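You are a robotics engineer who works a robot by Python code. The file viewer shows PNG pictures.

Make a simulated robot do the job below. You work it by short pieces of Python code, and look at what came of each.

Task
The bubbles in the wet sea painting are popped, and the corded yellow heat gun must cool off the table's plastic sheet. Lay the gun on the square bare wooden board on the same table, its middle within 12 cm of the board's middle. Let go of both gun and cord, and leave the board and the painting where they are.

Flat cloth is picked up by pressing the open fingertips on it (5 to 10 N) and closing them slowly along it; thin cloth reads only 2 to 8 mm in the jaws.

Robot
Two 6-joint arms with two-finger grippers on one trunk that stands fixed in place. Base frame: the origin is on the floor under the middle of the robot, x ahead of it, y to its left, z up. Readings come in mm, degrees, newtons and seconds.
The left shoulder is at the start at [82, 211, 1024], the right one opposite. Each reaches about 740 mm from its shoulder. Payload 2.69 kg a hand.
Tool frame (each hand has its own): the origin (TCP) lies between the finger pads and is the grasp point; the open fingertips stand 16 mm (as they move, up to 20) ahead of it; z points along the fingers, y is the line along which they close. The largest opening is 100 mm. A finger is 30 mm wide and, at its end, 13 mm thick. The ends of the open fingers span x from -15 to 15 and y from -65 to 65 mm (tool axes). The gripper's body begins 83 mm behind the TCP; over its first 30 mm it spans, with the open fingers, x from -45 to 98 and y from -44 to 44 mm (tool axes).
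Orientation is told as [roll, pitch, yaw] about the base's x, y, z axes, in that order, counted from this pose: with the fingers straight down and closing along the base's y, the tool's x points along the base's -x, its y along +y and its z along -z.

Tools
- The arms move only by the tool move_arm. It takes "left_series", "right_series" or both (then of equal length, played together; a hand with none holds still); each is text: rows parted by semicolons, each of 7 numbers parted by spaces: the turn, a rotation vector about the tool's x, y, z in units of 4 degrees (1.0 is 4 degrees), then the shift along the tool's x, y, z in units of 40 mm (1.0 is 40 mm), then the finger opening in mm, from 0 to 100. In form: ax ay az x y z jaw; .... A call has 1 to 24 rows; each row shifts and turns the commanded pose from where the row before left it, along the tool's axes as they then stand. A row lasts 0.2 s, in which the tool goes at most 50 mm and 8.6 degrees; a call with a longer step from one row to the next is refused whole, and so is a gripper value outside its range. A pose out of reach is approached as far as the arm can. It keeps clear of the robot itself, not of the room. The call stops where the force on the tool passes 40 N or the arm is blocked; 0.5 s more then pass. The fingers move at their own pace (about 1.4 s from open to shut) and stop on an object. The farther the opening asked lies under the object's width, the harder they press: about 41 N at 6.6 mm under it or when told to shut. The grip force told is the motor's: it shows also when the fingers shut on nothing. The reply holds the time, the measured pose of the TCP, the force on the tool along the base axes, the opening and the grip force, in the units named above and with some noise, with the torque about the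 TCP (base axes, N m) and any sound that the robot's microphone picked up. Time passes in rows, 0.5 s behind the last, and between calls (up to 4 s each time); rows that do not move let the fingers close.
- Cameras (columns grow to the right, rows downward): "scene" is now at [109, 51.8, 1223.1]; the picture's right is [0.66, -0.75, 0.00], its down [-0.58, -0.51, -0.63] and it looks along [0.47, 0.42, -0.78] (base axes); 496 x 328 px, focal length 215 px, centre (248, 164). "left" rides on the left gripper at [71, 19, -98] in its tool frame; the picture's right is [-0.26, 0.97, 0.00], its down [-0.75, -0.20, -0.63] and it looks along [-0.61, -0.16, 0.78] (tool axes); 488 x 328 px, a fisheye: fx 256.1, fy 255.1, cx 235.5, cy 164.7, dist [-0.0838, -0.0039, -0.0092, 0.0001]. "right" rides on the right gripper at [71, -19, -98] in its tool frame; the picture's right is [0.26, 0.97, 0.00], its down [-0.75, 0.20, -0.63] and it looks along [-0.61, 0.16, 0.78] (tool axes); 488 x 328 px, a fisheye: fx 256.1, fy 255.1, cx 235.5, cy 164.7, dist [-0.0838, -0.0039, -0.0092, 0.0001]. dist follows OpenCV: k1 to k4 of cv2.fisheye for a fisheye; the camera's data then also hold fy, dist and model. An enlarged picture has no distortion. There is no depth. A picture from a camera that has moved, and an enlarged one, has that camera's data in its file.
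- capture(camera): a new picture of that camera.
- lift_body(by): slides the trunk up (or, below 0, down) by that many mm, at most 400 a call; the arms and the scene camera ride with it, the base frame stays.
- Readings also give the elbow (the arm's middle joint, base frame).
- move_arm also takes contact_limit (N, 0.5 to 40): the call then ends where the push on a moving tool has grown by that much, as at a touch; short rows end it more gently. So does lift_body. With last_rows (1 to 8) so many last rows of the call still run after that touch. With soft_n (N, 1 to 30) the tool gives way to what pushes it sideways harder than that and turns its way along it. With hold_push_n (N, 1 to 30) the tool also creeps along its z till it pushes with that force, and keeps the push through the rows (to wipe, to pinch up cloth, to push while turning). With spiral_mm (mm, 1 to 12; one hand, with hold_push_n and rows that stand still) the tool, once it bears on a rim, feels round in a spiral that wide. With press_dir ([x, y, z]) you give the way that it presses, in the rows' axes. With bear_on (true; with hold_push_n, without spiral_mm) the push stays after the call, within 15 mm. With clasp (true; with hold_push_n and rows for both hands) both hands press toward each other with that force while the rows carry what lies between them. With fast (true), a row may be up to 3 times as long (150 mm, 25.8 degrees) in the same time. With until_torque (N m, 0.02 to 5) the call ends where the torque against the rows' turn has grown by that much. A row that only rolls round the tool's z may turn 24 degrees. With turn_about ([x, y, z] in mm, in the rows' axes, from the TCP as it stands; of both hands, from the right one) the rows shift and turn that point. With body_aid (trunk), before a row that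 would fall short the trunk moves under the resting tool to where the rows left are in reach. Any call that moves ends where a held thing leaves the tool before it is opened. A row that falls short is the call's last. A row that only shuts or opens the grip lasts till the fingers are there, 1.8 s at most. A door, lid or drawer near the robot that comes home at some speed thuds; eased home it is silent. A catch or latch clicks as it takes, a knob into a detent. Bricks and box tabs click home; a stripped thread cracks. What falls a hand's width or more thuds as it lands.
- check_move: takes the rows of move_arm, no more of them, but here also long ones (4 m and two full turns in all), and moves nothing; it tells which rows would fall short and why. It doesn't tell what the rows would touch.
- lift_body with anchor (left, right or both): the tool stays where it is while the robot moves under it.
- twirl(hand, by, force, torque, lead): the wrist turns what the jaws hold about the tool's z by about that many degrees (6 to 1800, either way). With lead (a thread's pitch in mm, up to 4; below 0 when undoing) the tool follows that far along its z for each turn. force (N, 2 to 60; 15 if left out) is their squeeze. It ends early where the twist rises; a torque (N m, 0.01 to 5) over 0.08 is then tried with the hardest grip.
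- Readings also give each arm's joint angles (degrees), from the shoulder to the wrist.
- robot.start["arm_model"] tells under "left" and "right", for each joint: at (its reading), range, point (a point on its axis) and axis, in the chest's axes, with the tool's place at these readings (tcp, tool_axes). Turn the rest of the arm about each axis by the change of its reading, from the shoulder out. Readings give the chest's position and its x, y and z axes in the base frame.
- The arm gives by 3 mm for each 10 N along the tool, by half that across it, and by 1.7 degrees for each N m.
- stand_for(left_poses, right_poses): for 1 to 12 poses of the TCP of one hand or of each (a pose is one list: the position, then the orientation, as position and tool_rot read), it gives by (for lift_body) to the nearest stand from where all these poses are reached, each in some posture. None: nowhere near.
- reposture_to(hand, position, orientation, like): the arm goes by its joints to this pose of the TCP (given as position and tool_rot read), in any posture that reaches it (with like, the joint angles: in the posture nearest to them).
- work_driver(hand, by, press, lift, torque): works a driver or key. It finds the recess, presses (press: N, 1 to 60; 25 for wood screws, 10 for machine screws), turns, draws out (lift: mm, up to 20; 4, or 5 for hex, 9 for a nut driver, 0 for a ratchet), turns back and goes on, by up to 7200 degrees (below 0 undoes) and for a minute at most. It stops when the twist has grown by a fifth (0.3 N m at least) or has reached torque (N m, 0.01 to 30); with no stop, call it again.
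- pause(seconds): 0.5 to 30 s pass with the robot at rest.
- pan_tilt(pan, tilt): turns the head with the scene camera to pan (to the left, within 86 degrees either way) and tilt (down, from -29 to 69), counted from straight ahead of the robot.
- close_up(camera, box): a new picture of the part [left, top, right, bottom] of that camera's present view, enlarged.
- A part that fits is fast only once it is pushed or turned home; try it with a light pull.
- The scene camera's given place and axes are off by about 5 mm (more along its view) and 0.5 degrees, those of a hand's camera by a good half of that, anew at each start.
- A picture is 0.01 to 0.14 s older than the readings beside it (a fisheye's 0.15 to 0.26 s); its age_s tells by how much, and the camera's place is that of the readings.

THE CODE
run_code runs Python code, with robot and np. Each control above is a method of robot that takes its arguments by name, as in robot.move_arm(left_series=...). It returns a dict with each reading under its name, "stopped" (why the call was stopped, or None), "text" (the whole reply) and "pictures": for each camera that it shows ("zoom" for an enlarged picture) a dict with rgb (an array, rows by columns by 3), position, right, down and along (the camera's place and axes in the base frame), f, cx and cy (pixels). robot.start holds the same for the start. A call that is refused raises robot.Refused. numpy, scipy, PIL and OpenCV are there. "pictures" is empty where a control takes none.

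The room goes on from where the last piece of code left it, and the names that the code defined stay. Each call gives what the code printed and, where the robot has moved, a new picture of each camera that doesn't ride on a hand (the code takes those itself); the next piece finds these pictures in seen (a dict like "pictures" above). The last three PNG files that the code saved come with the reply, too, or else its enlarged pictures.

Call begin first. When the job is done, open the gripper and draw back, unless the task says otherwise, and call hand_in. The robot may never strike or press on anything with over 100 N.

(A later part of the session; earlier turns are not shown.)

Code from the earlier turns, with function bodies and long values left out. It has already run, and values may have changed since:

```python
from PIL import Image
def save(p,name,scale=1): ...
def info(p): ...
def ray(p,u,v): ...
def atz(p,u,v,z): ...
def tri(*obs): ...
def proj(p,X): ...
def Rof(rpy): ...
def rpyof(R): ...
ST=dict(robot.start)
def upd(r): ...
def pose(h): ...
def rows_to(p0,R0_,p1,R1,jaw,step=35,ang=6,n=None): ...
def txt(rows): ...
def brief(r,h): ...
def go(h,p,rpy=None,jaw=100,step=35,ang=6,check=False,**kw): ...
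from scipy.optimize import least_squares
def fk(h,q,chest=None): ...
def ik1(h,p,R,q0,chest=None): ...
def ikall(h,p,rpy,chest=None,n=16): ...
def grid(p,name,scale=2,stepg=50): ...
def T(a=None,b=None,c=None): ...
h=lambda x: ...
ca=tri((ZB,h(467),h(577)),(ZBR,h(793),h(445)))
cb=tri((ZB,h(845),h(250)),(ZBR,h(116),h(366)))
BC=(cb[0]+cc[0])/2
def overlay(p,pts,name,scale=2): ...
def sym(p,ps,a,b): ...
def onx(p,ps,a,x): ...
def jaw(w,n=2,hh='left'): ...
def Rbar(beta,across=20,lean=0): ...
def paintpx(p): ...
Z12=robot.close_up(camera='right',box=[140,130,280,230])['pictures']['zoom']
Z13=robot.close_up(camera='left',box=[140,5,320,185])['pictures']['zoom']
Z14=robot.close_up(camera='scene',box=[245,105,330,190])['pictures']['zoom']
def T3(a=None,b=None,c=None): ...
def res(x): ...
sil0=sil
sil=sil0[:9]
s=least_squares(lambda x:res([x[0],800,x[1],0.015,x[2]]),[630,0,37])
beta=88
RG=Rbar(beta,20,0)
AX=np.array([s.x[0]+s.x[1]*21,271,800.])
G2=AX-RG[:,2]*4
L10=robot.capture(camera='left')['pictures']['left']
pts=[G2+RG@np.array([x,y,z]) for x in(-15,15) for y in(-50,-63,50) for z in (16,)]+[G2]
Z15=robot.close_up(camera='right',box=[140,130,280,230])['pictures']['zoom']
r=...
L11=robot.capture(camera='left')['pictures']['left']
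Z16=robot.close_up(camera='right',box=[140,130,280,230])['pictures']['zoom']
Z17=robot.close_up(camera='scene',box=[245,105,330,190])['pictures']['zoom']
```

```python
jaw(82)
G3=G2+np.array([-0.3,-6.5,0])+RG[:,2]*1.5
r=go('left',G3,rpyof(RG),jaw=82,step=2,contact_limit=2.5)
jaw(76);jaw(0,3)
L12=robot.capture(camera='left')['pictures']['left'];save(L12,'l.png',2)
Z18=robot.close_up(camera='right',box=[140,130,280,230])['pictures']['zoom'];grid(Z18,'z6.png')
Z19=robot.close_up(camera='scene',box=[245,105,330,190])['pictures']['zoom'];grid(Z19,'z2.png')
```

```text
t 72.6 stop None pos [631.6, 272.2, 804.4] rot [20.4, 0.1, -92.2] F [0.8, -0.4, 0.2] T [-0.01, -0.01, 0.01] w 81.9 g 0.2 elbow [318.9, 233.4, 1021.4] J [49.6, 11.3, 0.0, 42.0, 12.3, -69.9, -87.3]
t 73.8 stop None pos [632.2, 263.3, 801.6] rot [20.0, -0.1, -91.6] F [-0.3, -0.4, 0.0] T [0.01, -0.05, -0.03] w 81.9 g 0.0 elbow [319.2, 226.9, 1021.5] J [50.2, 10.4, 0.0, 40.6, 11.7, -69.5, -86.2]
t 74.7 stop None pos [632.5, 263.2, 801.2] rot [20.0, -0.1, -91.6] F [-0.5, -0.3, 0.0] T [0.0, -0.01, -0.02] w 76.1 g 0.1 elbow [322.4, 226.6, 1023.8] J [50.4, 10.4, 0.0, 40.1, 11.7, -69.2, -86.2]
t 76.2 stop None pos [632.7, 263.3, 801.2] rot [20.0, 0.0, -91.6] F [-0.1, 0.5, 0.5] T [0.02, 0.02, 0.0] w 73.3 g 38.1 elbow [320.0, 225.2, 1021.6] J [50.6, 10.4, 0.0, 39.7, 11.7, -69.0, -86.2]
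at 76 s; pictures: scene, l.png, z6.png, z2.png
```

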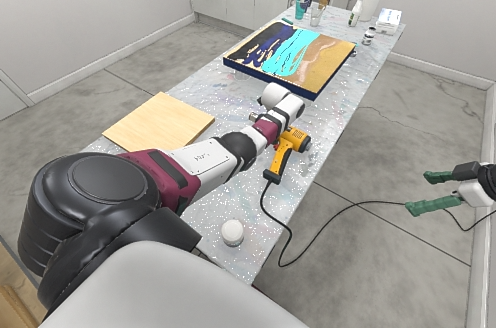

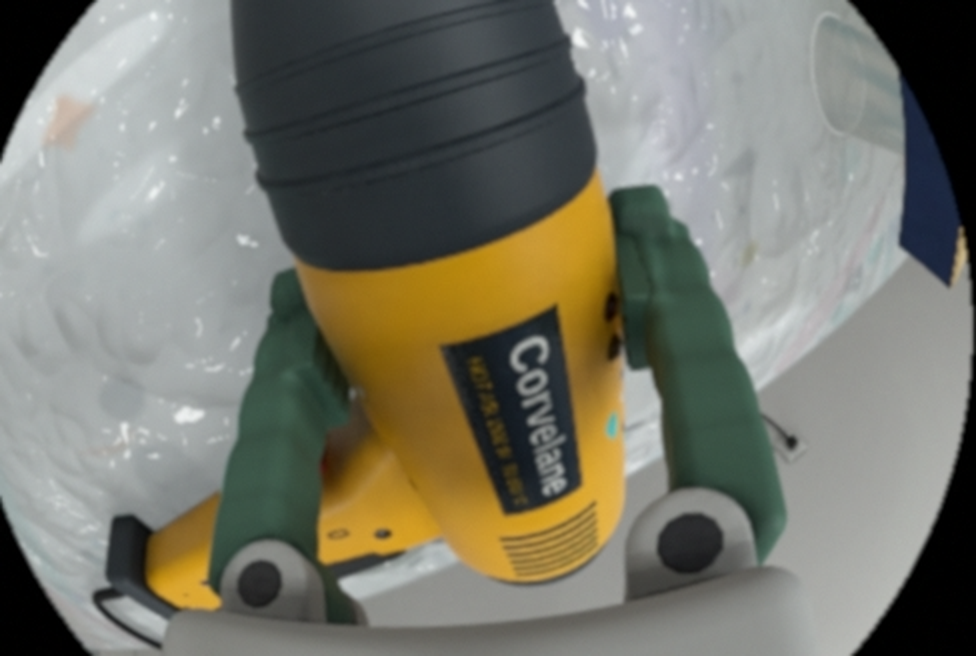

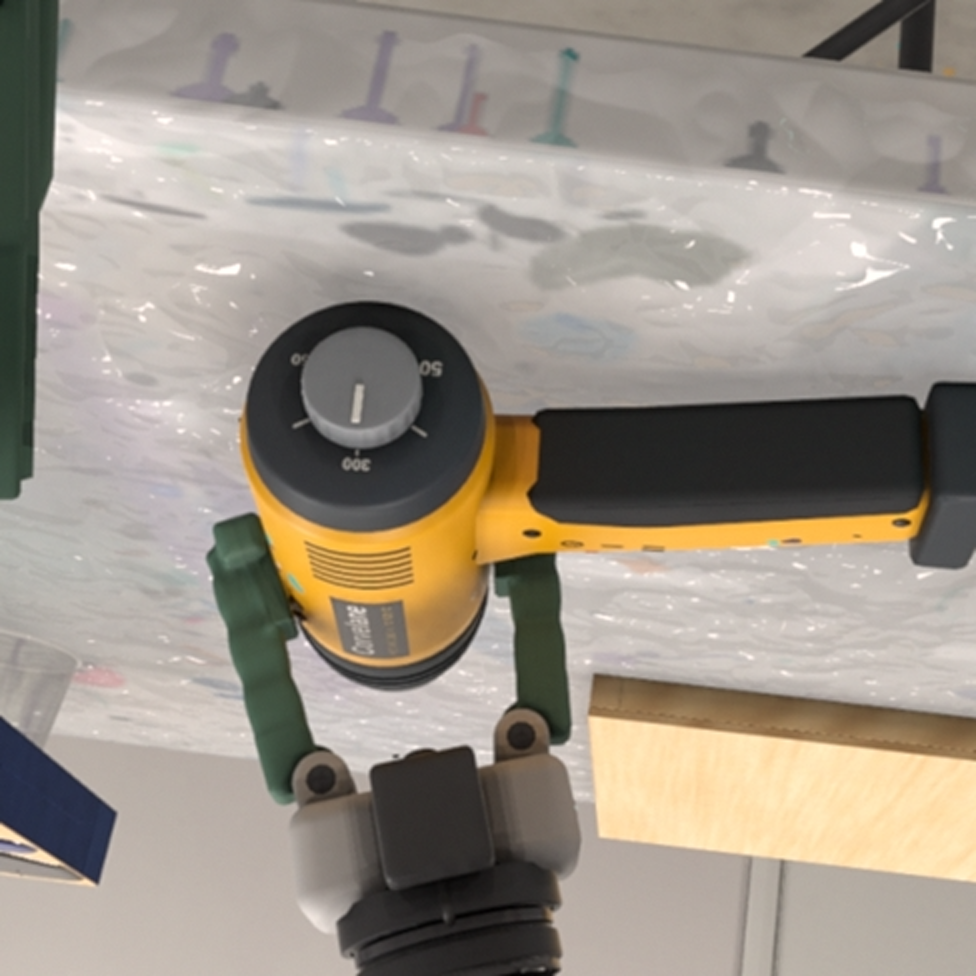

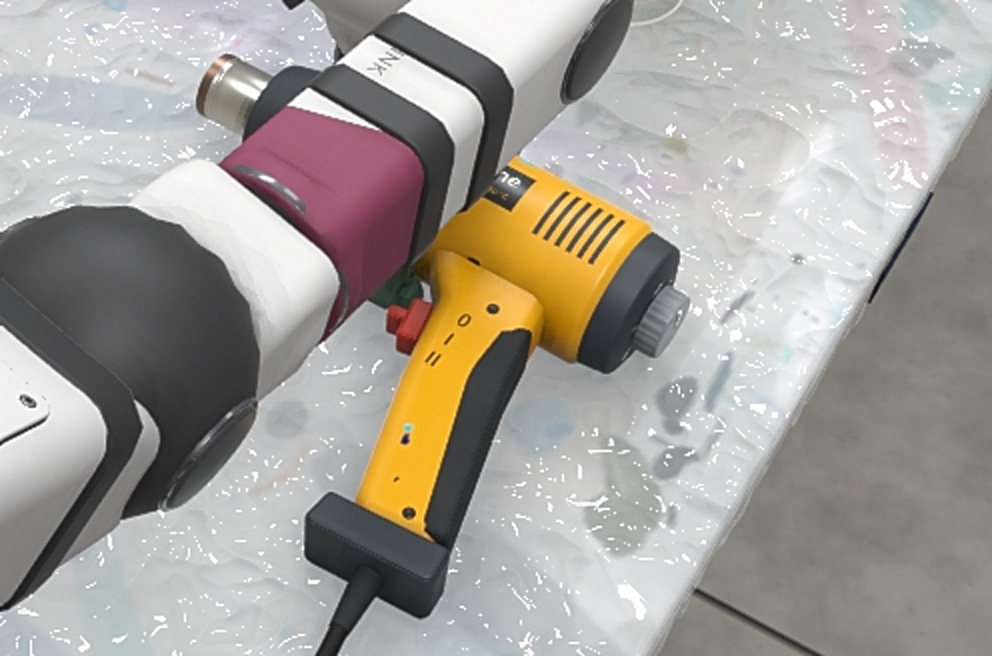

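```python
p,R=pose('left')
r=go('left',p+[-2,0,16],None,jaw=0,step=3)
r=upd(robot.pause(seconds=2));brief(r,'left')
L13=robot.capture(camera='left')['pictures']['left'];save(L13,'l.png',2)
Z20=robot.close_up(camera='right',box=[140,130,280,230])['pictures']['zoom'];grid(Z20,'z6.png')
```

```text
t 78.7 stop None pos [629.8, 263.5, 818.6] rot [19.9, 0.0, -91.8] F [-0.3, -0.5, -7.3] T [0.22, -0.31, 0.19] w 73.3 g 38.3 elbow [315.6, 228.4, 1011.6] J [48.3, 10.5, 0.0, 48.5, 11.1, -75.4, -85.4]
t 80.7 stop None pos [630.2, 263.3, 818.7] rot [20.1, 0.0, -91.8] F [1.0, 0.6, -7.7] T [0.17, -0.3, 0.18] w 73.3 g 37.8 elbow [315.6, 228.4, 1011.6] J [48.3, 10.5, 0.0, 48.4, 11.2, -75.3, -85.4]
at 81 s; pictures: scene, l.png, z6.png
```

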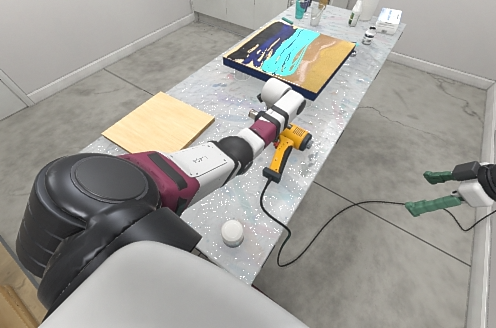

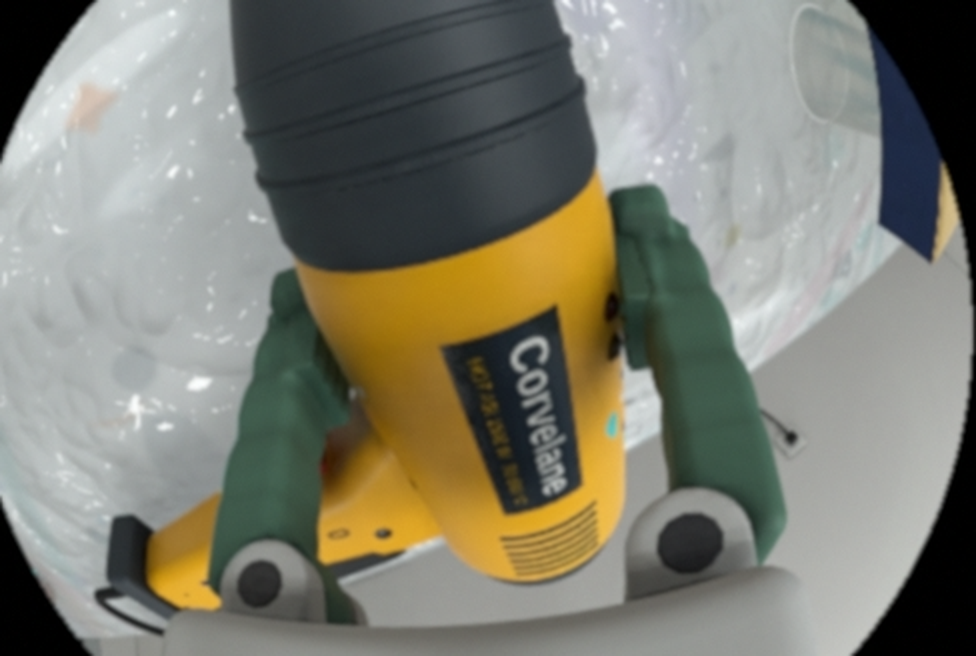

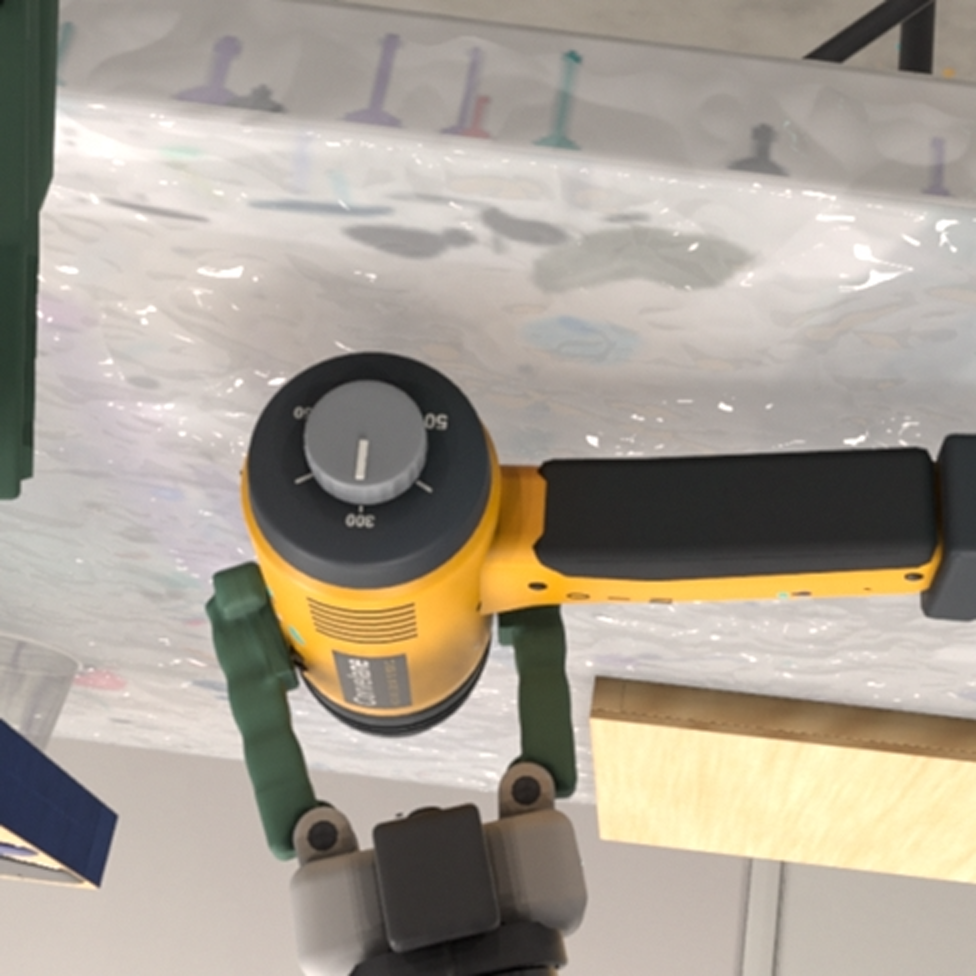

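```python
p,R=pose('left');print(p)
bdir=R[:,0].copy();bdir[2]=0;bdir/=np.linalg.norm(bdir);beta0=np.degrees(np.arctan2(bdir[1],bdir[0]));print(beta0)
p12=np.array([632.7,263.3,801.2]);a0=np.array([bdir[1],-bdir[0],0])
outl={}
for n,uv,z in (('foot1',(305,515),803),('foot2',(428,578),803),('foot3',(425,617),768),('foot4',(305,557),768),('knob',(678,319),798),('nozzle',(215,82),803),('cord',(335,625),780)):
    X=atz(Z19,h(uv[0]),h(uv[1]),z);outl[n]=((X-p12)@bdir,(X-p12)@a0);print(n,X.round(),np.round(outl[n]))
O=np.array([outl['foot3'],outl['foot4'],outl['knob'],(outl['nozzle'][0],17),(outl['nozzle'][0],-17),(-110,36),(-110,-36),(60,36)])
ex=(cb[0]-ca[0])[:2];ex/=np.linalg.norm(ex);ey=np.array([-ex[1],ex[0]])
for be in range(90,156,5):
    b=np.array([np.cos(np.radians(be)),np.sin(np.radians(be))]);a=np.array([b[1],-b[0]]);best=None
    for dx in range(-60,100,4):
        for dy in range(-60,100,4):
            t=BC[:2]+[dx,dy];w=t-70*a
            if np.linalg.norm(w-[88,208])>510: continue
            W=t+O[:,:1]*b+O[:,1:]*a-BC[:2];m=150-max(np.abs(W@ex).max(),np.abs(W@ey).max())
            if best is None or m>best[0]: best=(round(m),t.round(),round(np.linalg.norm(t+3*b-75*a-BC[:2])),round(np.linalg.norm(t-25*b-38*a-BC[:2])))
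    print(be,best)
```

```text
[630.2 263.3 818.7]
88.2
foot1 [444. 219. 803.] [ -50. -188.]
foot2 [447. 162. 803.] [-107. -183.]
foot3 [450. 161. 768.] [-108. -180.]
foot4 [446. 218. 768.] [ -51. -186.]
knob [633. 139. 798.] [-124.    4.]
nozzle [636. 397. 803.] [134.  -1.]
cord [419. 187. 780.] [ -83. -212.]
90 (-8, array([438., 633.]), 49, 57)
95 (-3, array([434., 641.]), 51, 52)
100 (-1, array([438., 645.]), 49, 51)
105 (-1, array([422., 661.]), 57, 39)
110 (-2, array([414., 669.]), 62, 36)
115 (-2, array([402., 681.]), 70, 33)
120 (-3, array([390., 689.]), 79, 36)
125 (-6, array([386., 697.]), 80, 34)
130 (-6, array([362., 701.]), 100, 54)
135 (-7, array([374., 709.]), 83, 37)
140 (-5, array([362., 713.]), 91, 45)
145 (-4, array([362., 717.]), 86, 42)
150 (-6, array([366., 717.]), 77, 34)
155 (-9, array([366., 717.]), 72, 30)
at 81 s; pictures: none, as the robot has not moved
```

```python
def margin(t,be):
    b=np.array([np.cos(np.radians(be)),np.sin(np.radians(be))]);a=np.array([b[1],-b[0]]);t=np.array(t[:2],float)
    W=t+O[:,:1]*b+O[:,1:]*a-BC[:2];m=150-np.maximum(np.abs(W@ex),np.abs(W@ey))
    return m.round(),round(np.linalg.norm(t+3*b-75*a-BC[:2]))
for cz in (1040,1080):
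  for t,be in (([438,650],100),([444,658],100),([448,664],100),([440,668],108),([430,680],115),([450,650],95)):
    out=[]
    for z in (826,860):
        q,e=ik1('left',np.r_[t,z].astype(float),Rbar(be,20,0),[30,60,0,50,50,-80,-100],[0,0,cz]);out.append((q.round().tolist(),round(e,1)))
    print(cz,t,be,out,margin(t,be))
for cz in (1060,):
  for s_ in np.linspace(0,1,6):
    t=np.array([620,270,860])*(1-s_)+np.array([440,655,860])*s_
    q,e=ik1('left',t,Rbar(88+14*s_,20,0),[40,30,0,60,30,-90,-90],[0,0,cz]);print(t,q.round(),round(e,1),fk('left',q,[0,0,cz])[2][3].round())
```

```text
1040 [438, 650] 100 [([29.0, 70.0, 0.0, 57.0, 65.0, -85.0, -103.0], np.float64(0.0)), ([32.0, 73.0, 0.0, 58.0, 66.0, -89.0, -102.0], np.float64(0.0))] (array([ 5.,  7., 11., 32., 36., 28., 20., 87.]), 46)
1040 [444, 658] 100 [([36.0, 68.0, 0.0, 48.0, 61.0, -85.0, -108.0], np.float64(0.0)), ([39.0, 70.0, 0.0, 49.0, 61.0, -89.0, -108.0], np.float64(0.0))] (array([12., 13., 19., 24., 28., 36., 28., 80.]), 37)
1040 [448, 664] 100 [([42.0, 67.0, 0.0, 39.0, 57.0, -84.0, -114.0], np.float64(0.0)), ([45.0, 69.0, 0.0, 40.0, 56.0, -88.0, -113.0], np.float64(0.0))] (array([18., 17., 24., 18., 22., 42., 33., 76.]), 31)
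1040 [440, 668] 108 [([35.0, 68.0, 0.0, 48.0, 58.0, -84.0, -101.0], np.float64(0.0)), ([38.0, 70.0, 0.0, 49.0, 58.0, -88.0, -100.0], np.float64(0.0))] (array([ 1., 21., 33., 15., 24., 49., 36., 82.]), 39)
1040 [430, 680] 115 [([34.0, 69.0, 0.0, 48.0, 57.0, -83.0, -94.0], np.float64(0.0)), ([37.0, 71.0, 0.0, 49.0, 57.0, -87.0, -94.0], np.float64(0.0))] (array([-3., 25., 50.,  6., 18., 47., 48., 67.]), 44)
1040 [450, 650] 95 [([37.0, 67.0, 0.0, 47.0, 61.0, -86.0, -114.0], np.float64(0.0)), ([40.0, 70.0, 0.0, 48.0, 61.0, -90.0, -113.0], np.float64(0.0))] (array([19., 13.,  9., 33., 34., 24., 22., 69.]), 33)
1080 [438, 650] 100 [([28.0, 67.0, 0.0, 54.0, 63.0, -80.0, -105.0], np.float64(0.0)), ([29.0, 70.0, 0.0, 57.0, 65.0, -84.0, -103.0], np.float64(0.0))] (array([ 5.,  7., 11., 32., 36., 28., 20., 87.]), 46)
1080 [444, 658] 100 [([34.0, 65.0, 0.0, 44.0, 59.0, -80.0, -111.0], np.float64(0.0)), ([35.0, 68.0, 0.0, 48.0, 61.0, -84.0, -109.0], np.float64(0.0))] (array([12., 13., 19., 24., 28., 36., 28., 80.]), 37)
1080 [448, 664] 100 [([43.0, 63.0, 0.0, 31.0, 55.0, -78.0, -119.0], np.float64(0.0)), ([42.0, 66.0, 0.0, 38.0, 57.0, -83.0, -114.0], np.float64(0.0))] (array([18., 17., 24., 18., 22., 42., 33., 76.]), 31)
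1080 [440, 668] 108 [([34.0, 65.0, 0.0, 44.0, 57.0, -79.0, -103.0], np.float64(0.0)), ([35.0, 68.0, 0.0, 48.0, 58.0, -83.0, -101.0], np.float64(0.0))] (array([ 1., 21., 33., 15., 24., 49., 36., 82.]), 39)
1080 [430, 680] 115 [([33.0, 65.0, 0.0, 44.0, 56.0, -78.0, -97.0], np.float64(0.0)), ([34.0, 68.0, 0.0, 48.0, 57.0, -82.0, -95.0], np.float64(0.0))] (array([-3., 25., 50.,  6., 18., 47., 48., 67.]), 44)
1080 [450, 650] 95 [([36.0, 64.0, 0.0, 42.0, 60.0, -81.0, -117.0], np.float64(0.0)), ([37.0, 67.0, 0.0, 46.0, 61.0, -85.0, -114.0], np.float64(0.0))] (array([19., 13.,  9., 33., 34., 24., 22., 69.]), 33)
[620. 270. 860.] [  55.   17.    0.   73.   18. -106.  -81.] 0.0 [337. 253. 932.]
[584. 347. 860.] [  47.   29.    0.   83.   28. -109.  -79.] 0.0 [308. 318. 919.]
[548. 424. 860.] [  39.   43.    0.   88.   41. -106.  -77.] 0.0 [268. 384. 926.]
[512. 501. 860.] [ 32.  56.   0.  85.  53. -99. -79.] 0.0 [223. 436. 951.]
[476. 578. 860.] [ 28.  66.   0.  76.  61. -91. -86.] 0.0 [191. 465. 980.]
[440. 655. 860.] [  32.   71.    0.   54.   63.  -86. -102.] 0.0 [ 195.  470. 1006.]
at 81 s; pictures: none, as the robot has not moved
```

```python
r=go('left',[622,270,860],rpyof(Rbar(88.3,20,0)),jaw=0,step=6)
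r=upd(robot.lift_body(by=-80,anchor='left'));brief(r,'left');print(r['chest position'])
L14=robot.capture(camera='left')['pictures']['left']
r=go('left',[600,400,860],rpyof(Rbar(98,20,0)),jaw=0,step=8,ang=2)
L15=robot.capture(camera='left')['pictures']['left'];save(L15,'l.png',2)
R15=robot.capture(camera='right')['pictures']['right'];save(R15,'r.png',2)
```

```text
t 82.7 stop None pos [620.9, 270.8, 858.0] rot [20.3, 0.1, -91.7] F [0.2, -0.2, -8.0] T [0.3, -0.48, 0.21] w 73.3 g 38.1 elbow [310.2, 241.5, 1007.8] J [46.1, 12.4, 0.0, 61.9, 12.2, -86.3, -84.2]
t 85.2 stop None pos [621.8, 270.1, 860.5] rot [19.9, -0.3, -91.8] F [0.0, -0.6, -8.7] T [0.29, -0.52, 0.24] w 73.2 g 36.5 elbow [313.4, 239.4, 1003.8] J [47.0, 12.9, 0.0, 62.9, 13.2, -88.6, -84.0]
[1.5, 0.5, 1169.9]
t 89.0 stop None pos [599.9, 399.5, 860.1] rot [19.8, -0.3, -81.3] F [0.2, -2.3, -6.9] T [0.19, -0.31, 0.6] w 72.9 g 36.7 elbow [296.3, 317.4, 1013.0] J [43.4, 27.9, 0.0, 60.5, 23.3, -85.5, -82.4]
at 89 s; pictures: scene, l.png, r.png
```

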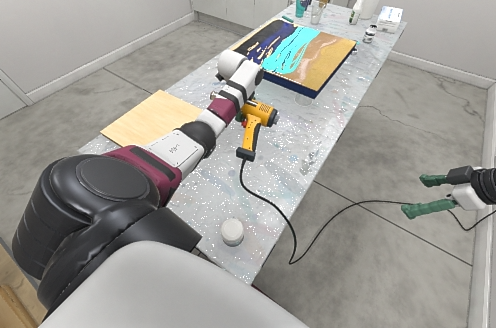

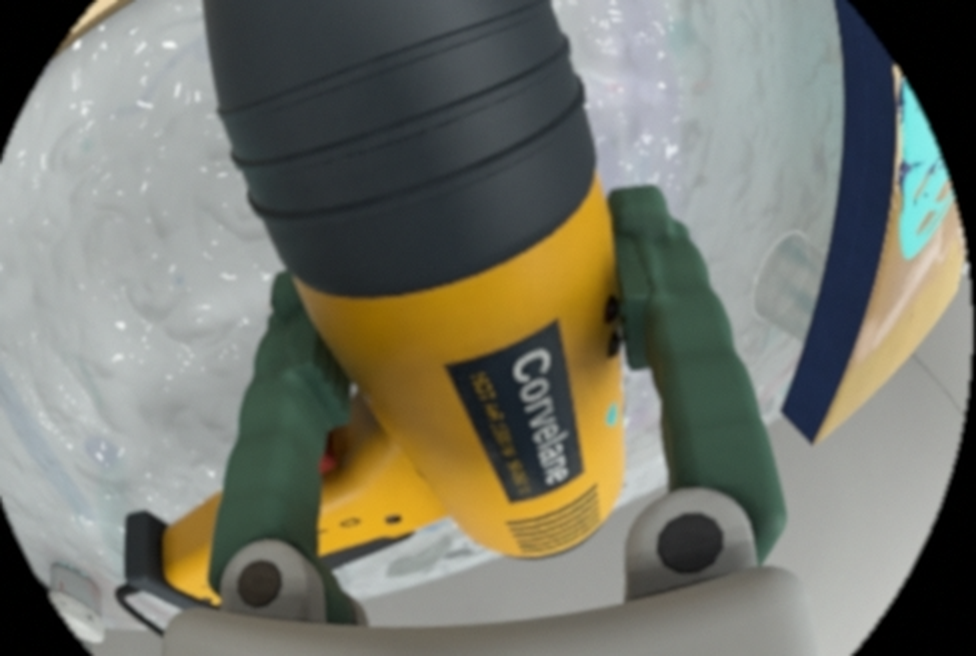

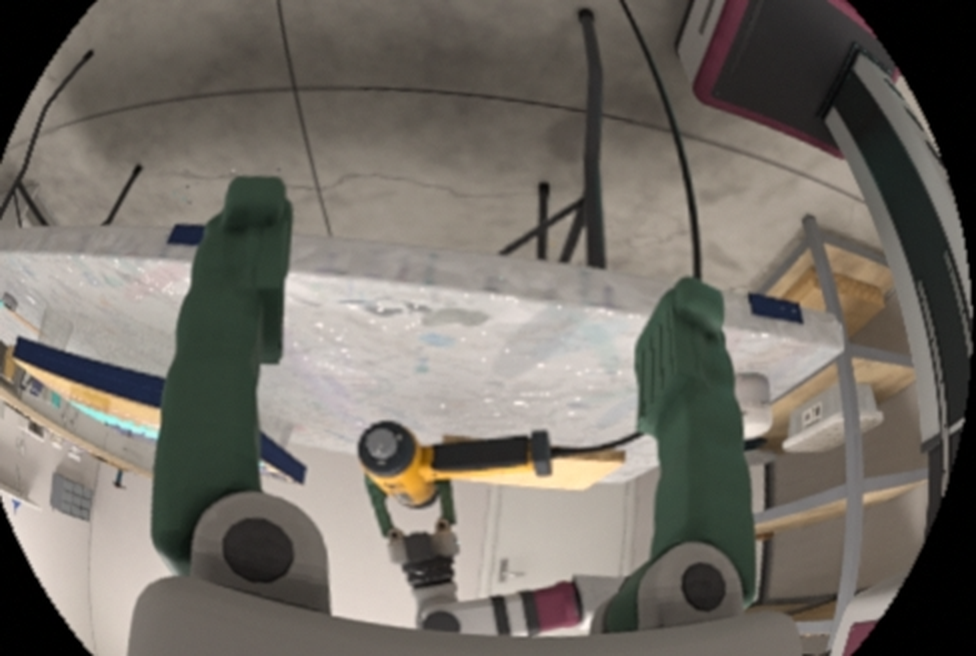

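```python
r=upd(robot.pause(seconds=1.5));brief(r,'left')
L16=robot.capture(camera='left')['pictures']['left']
Z21=robot.close_up(camera='right',box=[165,180,305,280])['pictures']['zoom'];grid(Z21,'z6.png')
Z22=robot.close_up(camera='scene',box=[205,75,300,175])['pictures']['zoom'];grid(Z22,'z2.png')
Image.fromarray(np.vstack([np.hstack([L13['rgb'],L14['rgb']]),np.hstack([L15['rgb'],L16['rgb']])]).astype(np.uint8)).save('l.png')
```

```text
t 90.9 stop None pos [600.2, 399.3, 860.3] rot [19.8, -0.2, -81.4] F [0.9, -3.5, -7.1] T [0.18, -0.26, 0.65] w 72.9 g 36.2 elbow [295.6, 314.2, 1011.7] J [43.5, 27.9, 0.0, 60.5, 23.3, -85.5, -82.4]
at 91 s; pictures: scene, z6.png, z2.png, l.png
```

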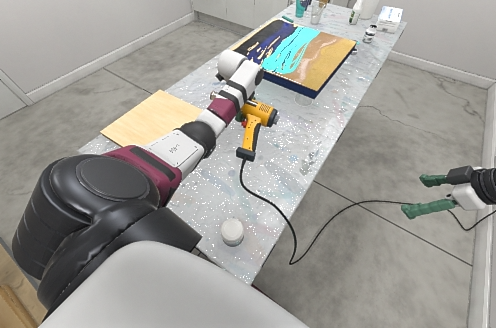

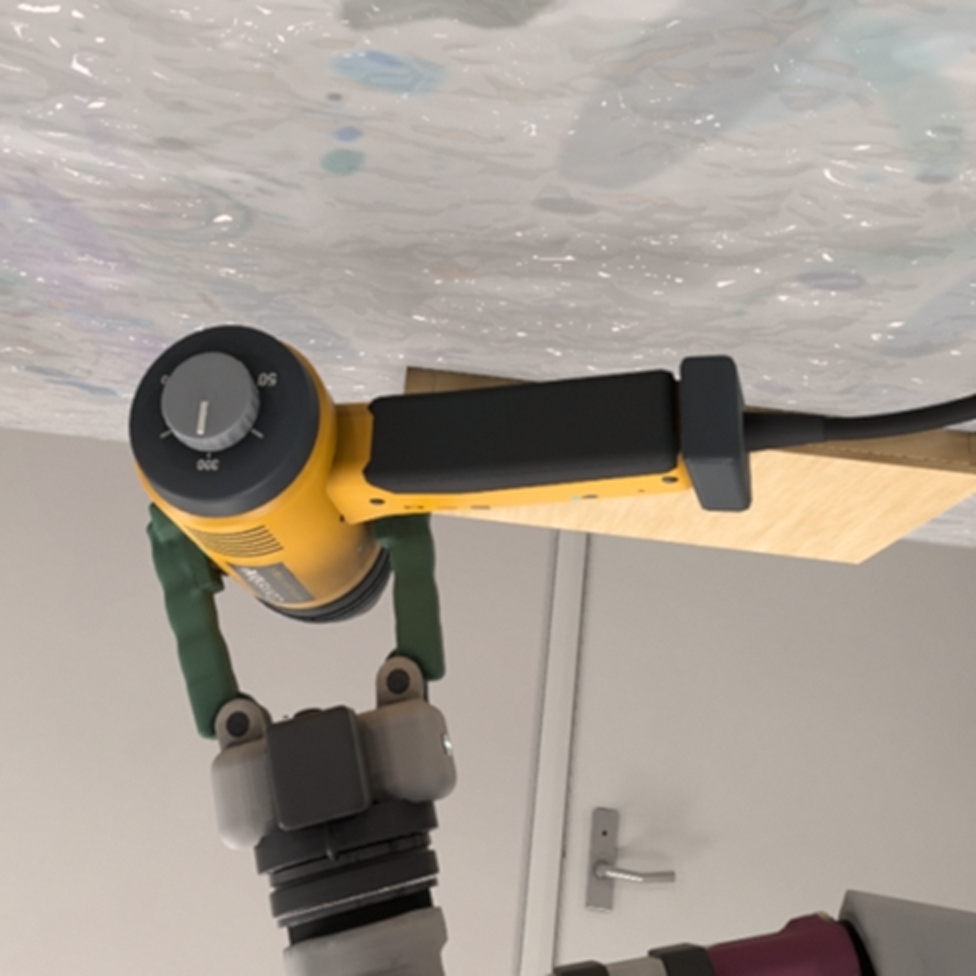

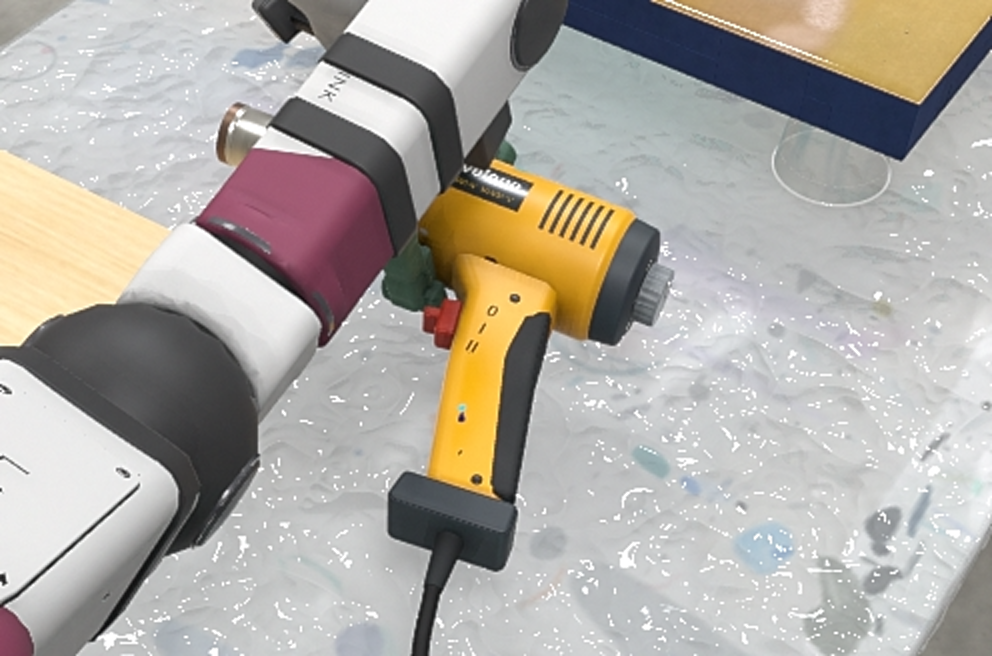

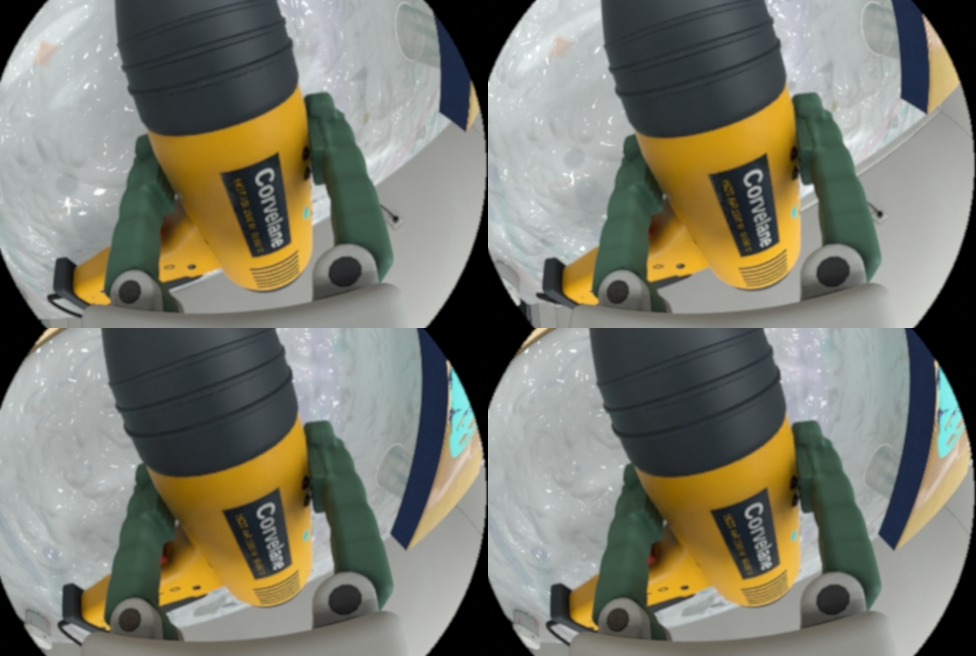

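```python
def T2(a,b): return tri((Z22,h(a[0]),h(a[1])),(Z21,h(b[0]),h(b[1])))
print('screw up',T2((514,298),(377,501)),'screw low',T2((476,479),(670,479)),'knob',T2((664,297),(206,393)),'foot low',T2((503,570),(733,358)))
r=upd(robot.pan_tilt(pan=-50,tilt=45));S3=robot.capture(camera='scene')['pictures']['scene'];save(S3,'s.png',2)
r=upd(robot.pan_tilt(pan=45,tilt=55))
```

```text
screw up (array([559.7, 328.4, 863.1]), [1.2, 1.2]) screw low (array([457.9, 281.1, 851.9]), [1.9, 1.9]) knob (array([622.8, 274.9, 843.1]), [1.8, 1.8]) foot low (array([443.2, 254.9, 814.2]), [3.0, 3.0])
at 95 s; pictures: scene, s.png
```

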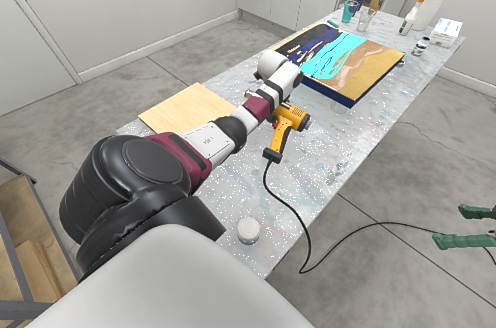

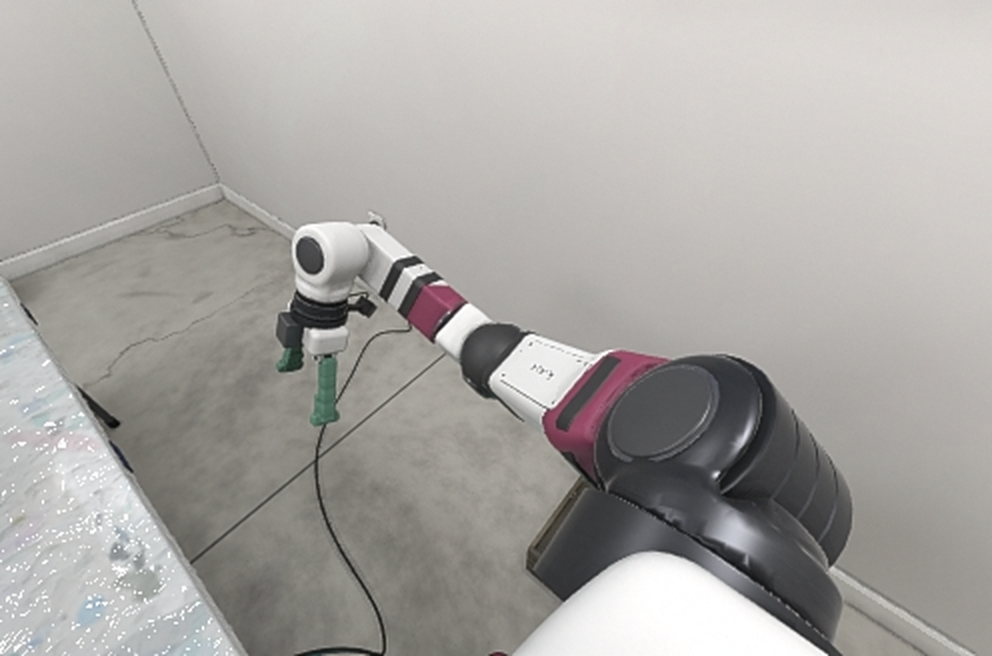

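```python
r=go('left',[592,400,920],rpyof(Rbar(112,20,0)),jaw=0,step=6,ang=1.5)
r=upd(robot.lift_body(by=-45));brief(r,'left');print(r['chest position'])
L17=robot.capture(camera='left')['pictures']['left']
go('left',[530,540,876],rpyof(Rbar(130,20,0)),jaw=0,step=8,ang=1.5,check=True)
for t,be in (([530,540,876],130),([480,620,876],125),([447,662,876],102)):
    q,e=ik1('left',np.array(t,float),Rbar(be,20,0),ST['left_joint angles']);print(t,q.round(),round(e,1))
save(L17,'l.png',2)
```

```text
t 97.5 stop None pos [591.3, 400.6, 918.7] rot [20.0, 0.4, -69.0] F [0.3, -1.0, -7.4] T [0.44, -0.3, 0.08] w 72.9 g 36.9 elbow [301.7, 321.2, 1020.8] J [45.1, 29.1, 0.0, 71.0, 19.7, -98.1, -67.4]
t 98.7 stop None pos [589.1, 400.2, 873.8] rot [20.3, -0.2, -68.7] F [-0.6, -1.4, -6.8] T [0.3, -0.19, 0.1] w 72.9 g 36.9 elbow [300.8, 318.6, 976.4] J [44.5, 29.2, 0.0, 71.2, 20.0, -97.5, -67.1]
[1.1, 0.6, 1128.2]
every row is in reach
[530, 540, 876] [ 38.  46.   0.  66.  30. -93. -58.] 0.0
[480, 620, 876] [ 33.  58.   0.  60.  44. -85. -72.] 0.0
[447, 662, 876] [  37.   64.    0.   41.   57.  -79. -111.] 0.0
at 99 s; pictures: scene, l.png
```

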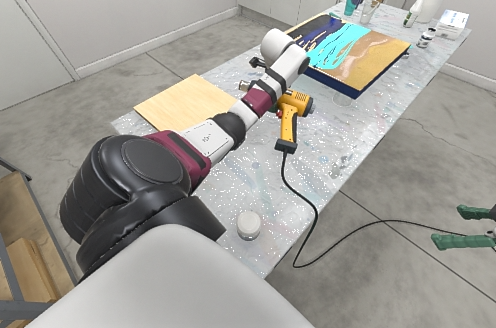

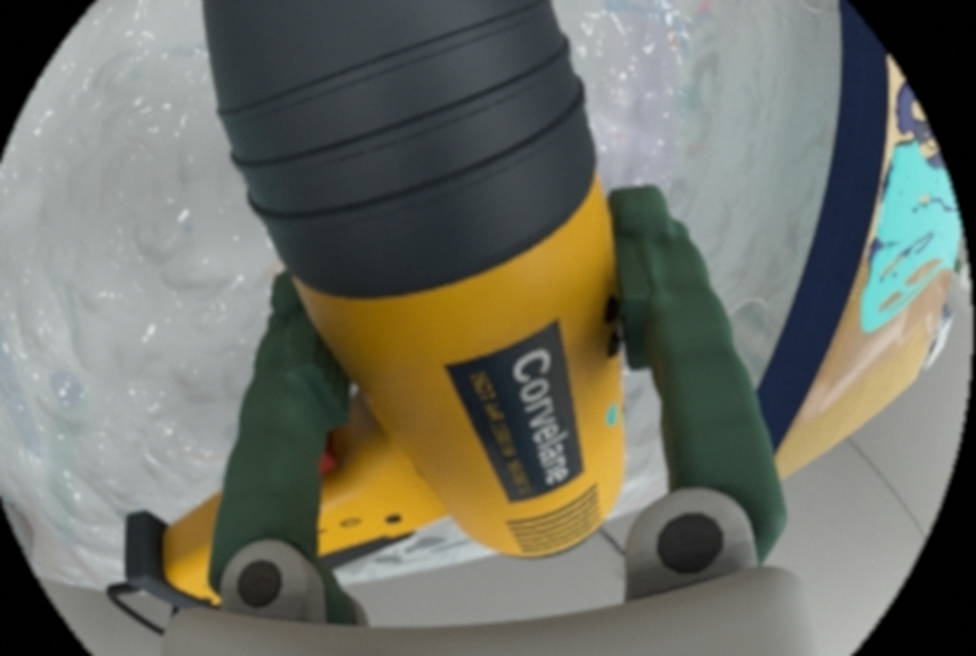

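```python
r=go('left',[540,530,876],rpyof(Rbar(135,20,0)),jaw=0,step=7,ang=1.5)
L18=robot.capture(camera='left')['pictures']['left'];save(L18,'l.png',2)
S4=robot.capture(camera='scene')['pictures']['scene'];save(S4,'s.png',2)
```

```text
t 103.7 stop None pos [540.2, 529.3, 877.1] rot [20.0, 0.3, -45.0] F [-1.1, -1.7, -7.5] T [0.23, 0.02, 0.04] w 72.9 g 36.2 elbow [275.8, 382.2, 1003.8] J [41.3, 42.9, 0.0, 63.4, 25.1, -93.5, -53.7]
at 104 s; pictures: scene, l.png, s.png
```

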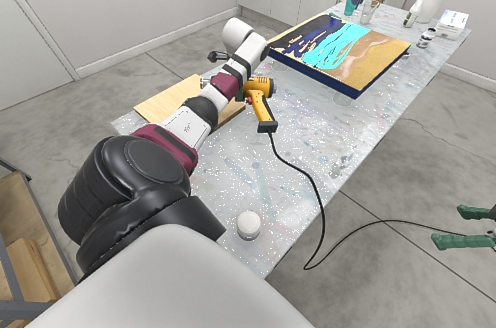

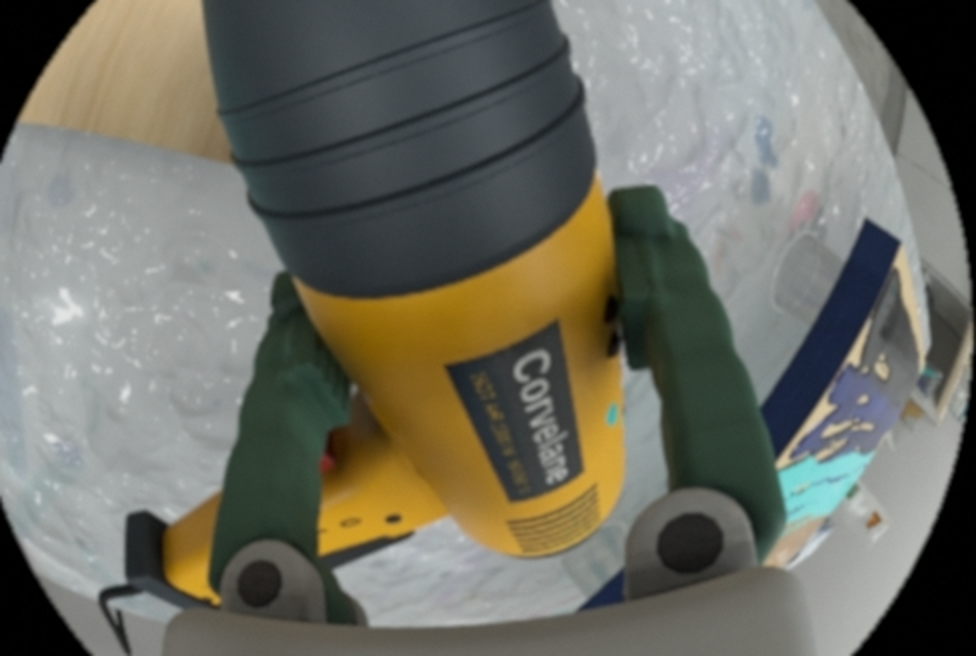

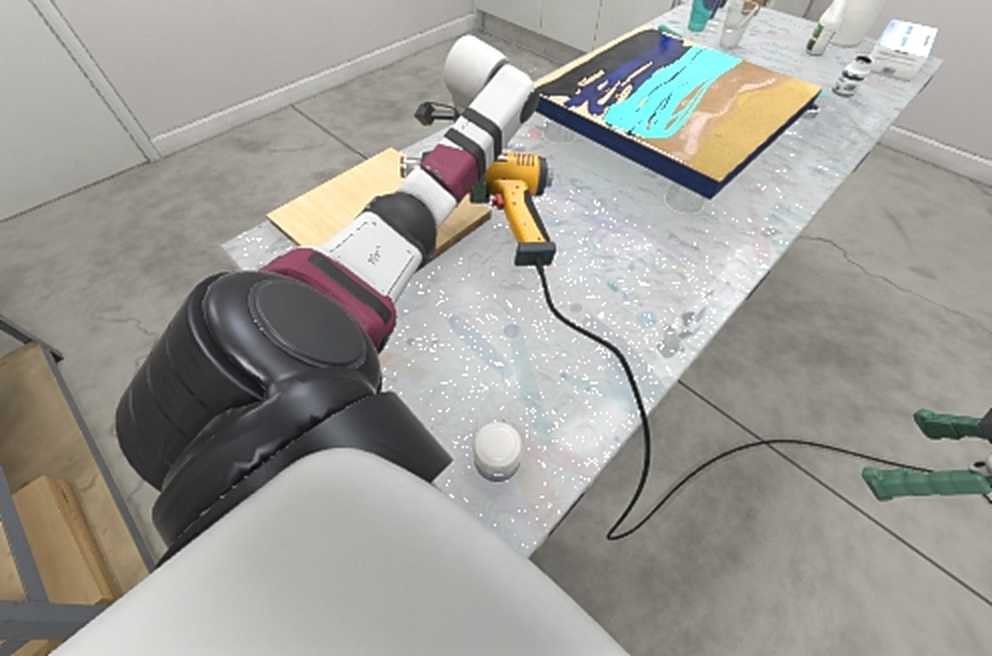

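```python
for be in (105,115,125,135,145,155,165):
    b=np.array([np.cos(np.radians(be)),np.sin(np.radians(be))]);a=np.array([b[1],-b[0]]);c=[]
    for dx in range(-60,100,3):
        for dy in range(-60,100,3):
            t=BC[:2]+[dx,dy];w=t-70*a
            if np.linalg.norm(w-[88,208])>530: continue
            m,d=margin(t,be);c.append((m.min()-0.05*d,t))
    t=max(c,key=lambda x:x[0])[1]
    q,e=ik1('left',np.r_[t,826.],Rbar(be,20,0),[35,60,0,45,50,-80,-80],[0,0,1075])
    print(be,t.round(),margin(t,be),q.round(),round(e,1))
```

```text
105 [441. 671.] (array([11., 18., 33., 12., 19., 53., 39., 80.]), 36) [  39.   65.    0.   37.   56.  -79. -110.] 0.0
115 [432. 686.] (array([ 2., 28., 56.,  0., 13., 45., 54., 62.]), 40) [  39.   65.    0.   36.   53.  -77. -102.] 0.0
125 [423. 698.] (array([-5., 41., 59., -4., 13., 39., 69., 48.]), 43) [ 38.  65.   0.  35.  50. -76. -92.] 0.0
135 [411. 710.] (array([-6., 33., 53., -6., 17., 38., 88., 37.]), 47) [ 38.  65.   0.  34.  47. -75. -83.] 0.0
145 [396. 722.] (array([-1., 30., 53., -3., 23., 44., 89., 27.]), 52) [ 39.  65.   0.  31.  43. -75. -75.] 0.0
155 [381. 731.] (array([ 8., 29., 56.,  5.,  7., 53., 87., 23.]), 55) [ 40.  65.   0.  28.  40. -75. -66.] 0.0
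165 [387. 725.] (array([ 6., 19., 43., 17.,  6., 46., 68., 36.]), 39) [ 47.  62.   0.  20.  31. -73. -57.] 0.2
at 104 s; pictures: none, as the robot has not moved
```

```python
r=go('left',[405,708,876],rpyof(Rbar(133,20,0)),jaw=0,step=7,ang=1.5)
L19=robot.capture(camera='left')['pictures']['left']
r=go('left',[412,692,876],rpyof(Rbar(108,20,0)),jaw=0,step=7,ang=1.5)
L20=robot.capture(camera='left')['pictures']['left']
Image.fromarray(np.hstack([L19['rgb'],L20['rgb']]).astype(np.uint8)).save('l.png')
S4=robot.capture(camera='scene')['pictures']['scene'];save(S4,'s.png',2)
R20=robot.capture(camera='right')['pictures']['right'];save(R20,'r.png',2)
```

```text
t 109.0 stop None pos [443.3, 658.8, 875.1] rot [20.0, -0.2, -45.9] F [0.3, -1.7, -6.7] T [0.22, -0.04, 0.31] w 72.9 g 36.6 elbow [198.3, 455.7, 1034.5] J [28.3, 62.5, 0.0, 58.1, 47.1, -82.2, -66.0]
t 111.3 stop None pos [407.6, 707.7, 876.6] rot [20.2, 0.0, -46.4] F [0.8, -3.1, -7.0] T [0.19, -0.08, 0.31] w 72.9 g 36.7 elbow [202.9, 461.3, 1055.6] J [31.5, 66.3, 0.0, 42.6, 51.0, -76.4, -79.7]
t 115.4 stop None pos [410.6, 693.3, 874.1] rot [20.1, -0.5, -71.7] F [0.9, -2.0, -6.3] T [0.2, -0.18, 0.61] w 72.9 g 36.5 elbow [203.3, 465.7, 1068.5] J [33.3, 68.1, 0.0, 37.8, 61.4, -77.1, -109.8]
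at 115 s; pictures: scene, l.png, s.png, r.png
```

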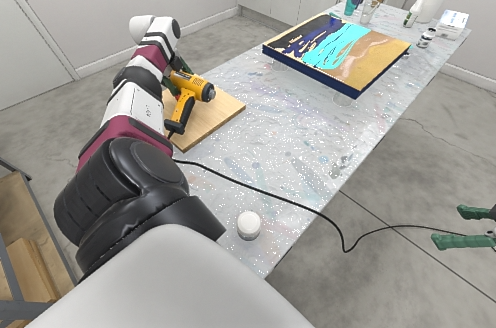

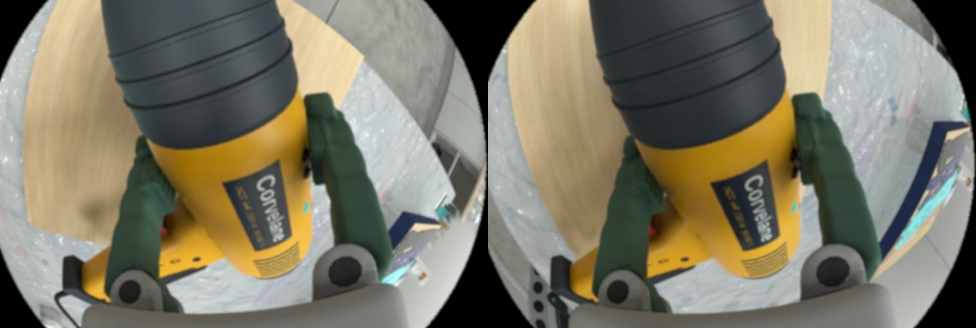

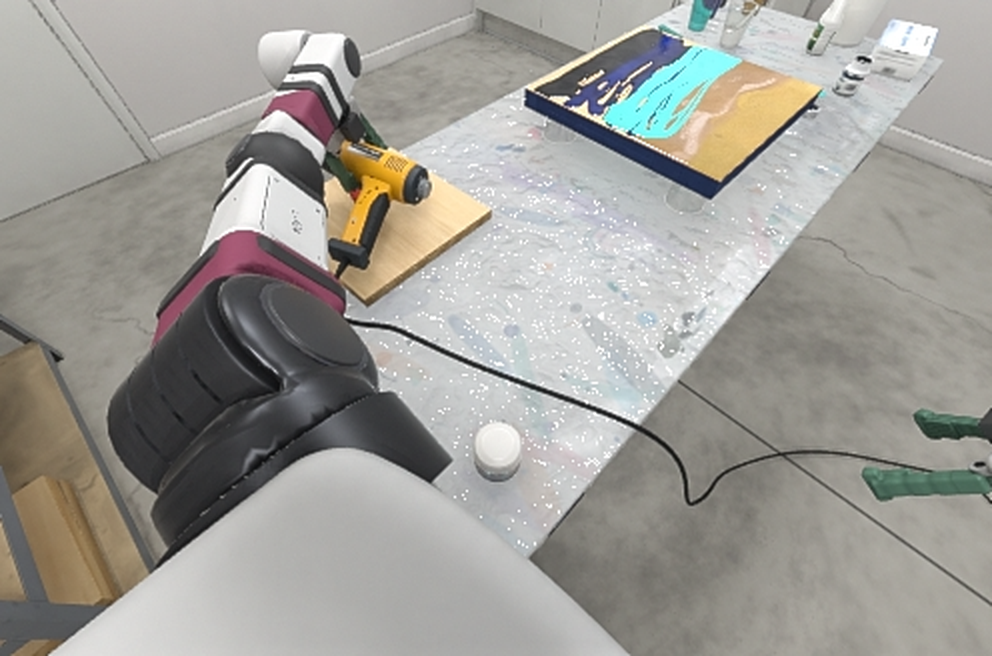

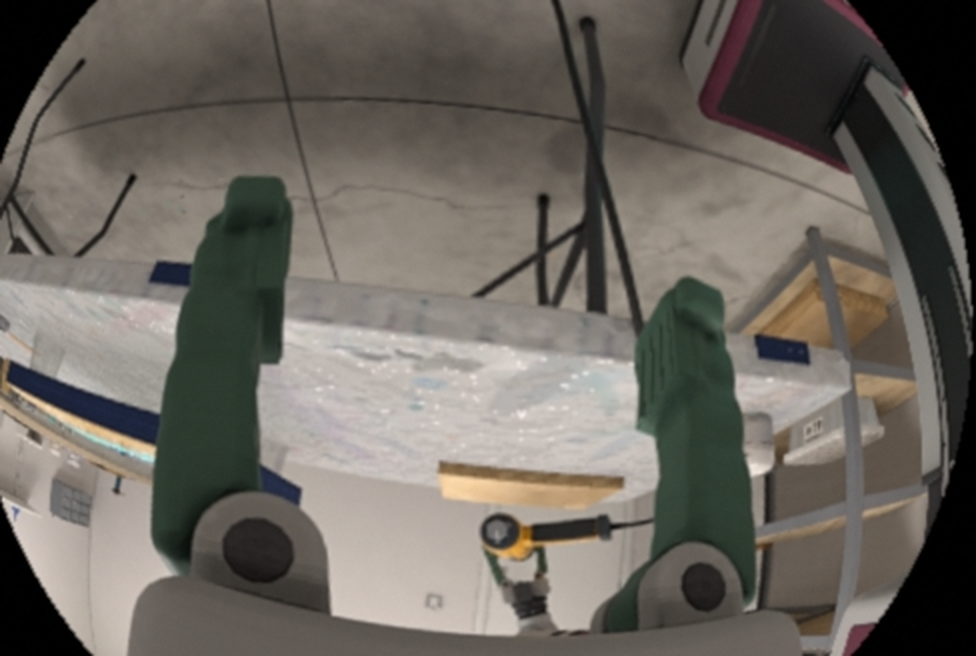

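```python
r=go('left',[443,670,880],rpyof(Rbar(105,20,0)),jaw=0,step=6,ang=1.5)
r=upd(robot.lift_body(by=-20));brief(r,'left');print(r['chest position'])
r=upd(robot.pause(seconds=1));brief(r,'left')
Z23=robot.close_up(camera='scene',box=[130,45,260,175])['pictures']['zoom'];grid(Z23,'z2.png')
Z24=robot.close_up(camera='right',box=[210,215,330,295])['pictures']['zoom'];grid(Z24,'z6.png')
L21=robot.capture(camera='left')['pictures']['left'];save(L21,'l.png',2)
```

```text
t 118.0 stop None pos [441.6, 669.2, 881.3] rot [20.0, 0.2, -75.5] F [1.0, -0.8, -5.5] T [0.17, -0.19, 0.26] w 72.9 g 36.6 elbow [213.2, 454.6, 1060.4] J [35.3, 65.3, 0.0, 42.7, 57.7, -79.6, -107.8]
t 119.1 stop None pos [442.1, 668.2, 861.7] rot [20.0, 0.1, -75.5] F [0.2, -0.5, -6.5] T [0.13, -0.18, 0.13] w 72.9 g 36.3 elbow [212.4, 459.5, 1036.9] J [35.3, 65.7, 0.0, 43.4, 57.9, -80.3, -107.4]
[1.5, 0.8, 1104.6]
t 120.1 stop None pos [443.3, 667.8, 860.7] rot [20.1, 0.2, -75.7] F [0.0, -0.6, -6.9] T [0.17, -0.19, 0.19] w 72.9 g 36.4 elbow [212.4, 459.5, 1036.9] J [35.4, 65.6, 0.0, 43.2, 57.9, -80.2, -107.6]
at 120 s; pictures: scene, z2.png, z6.png, l.png
```

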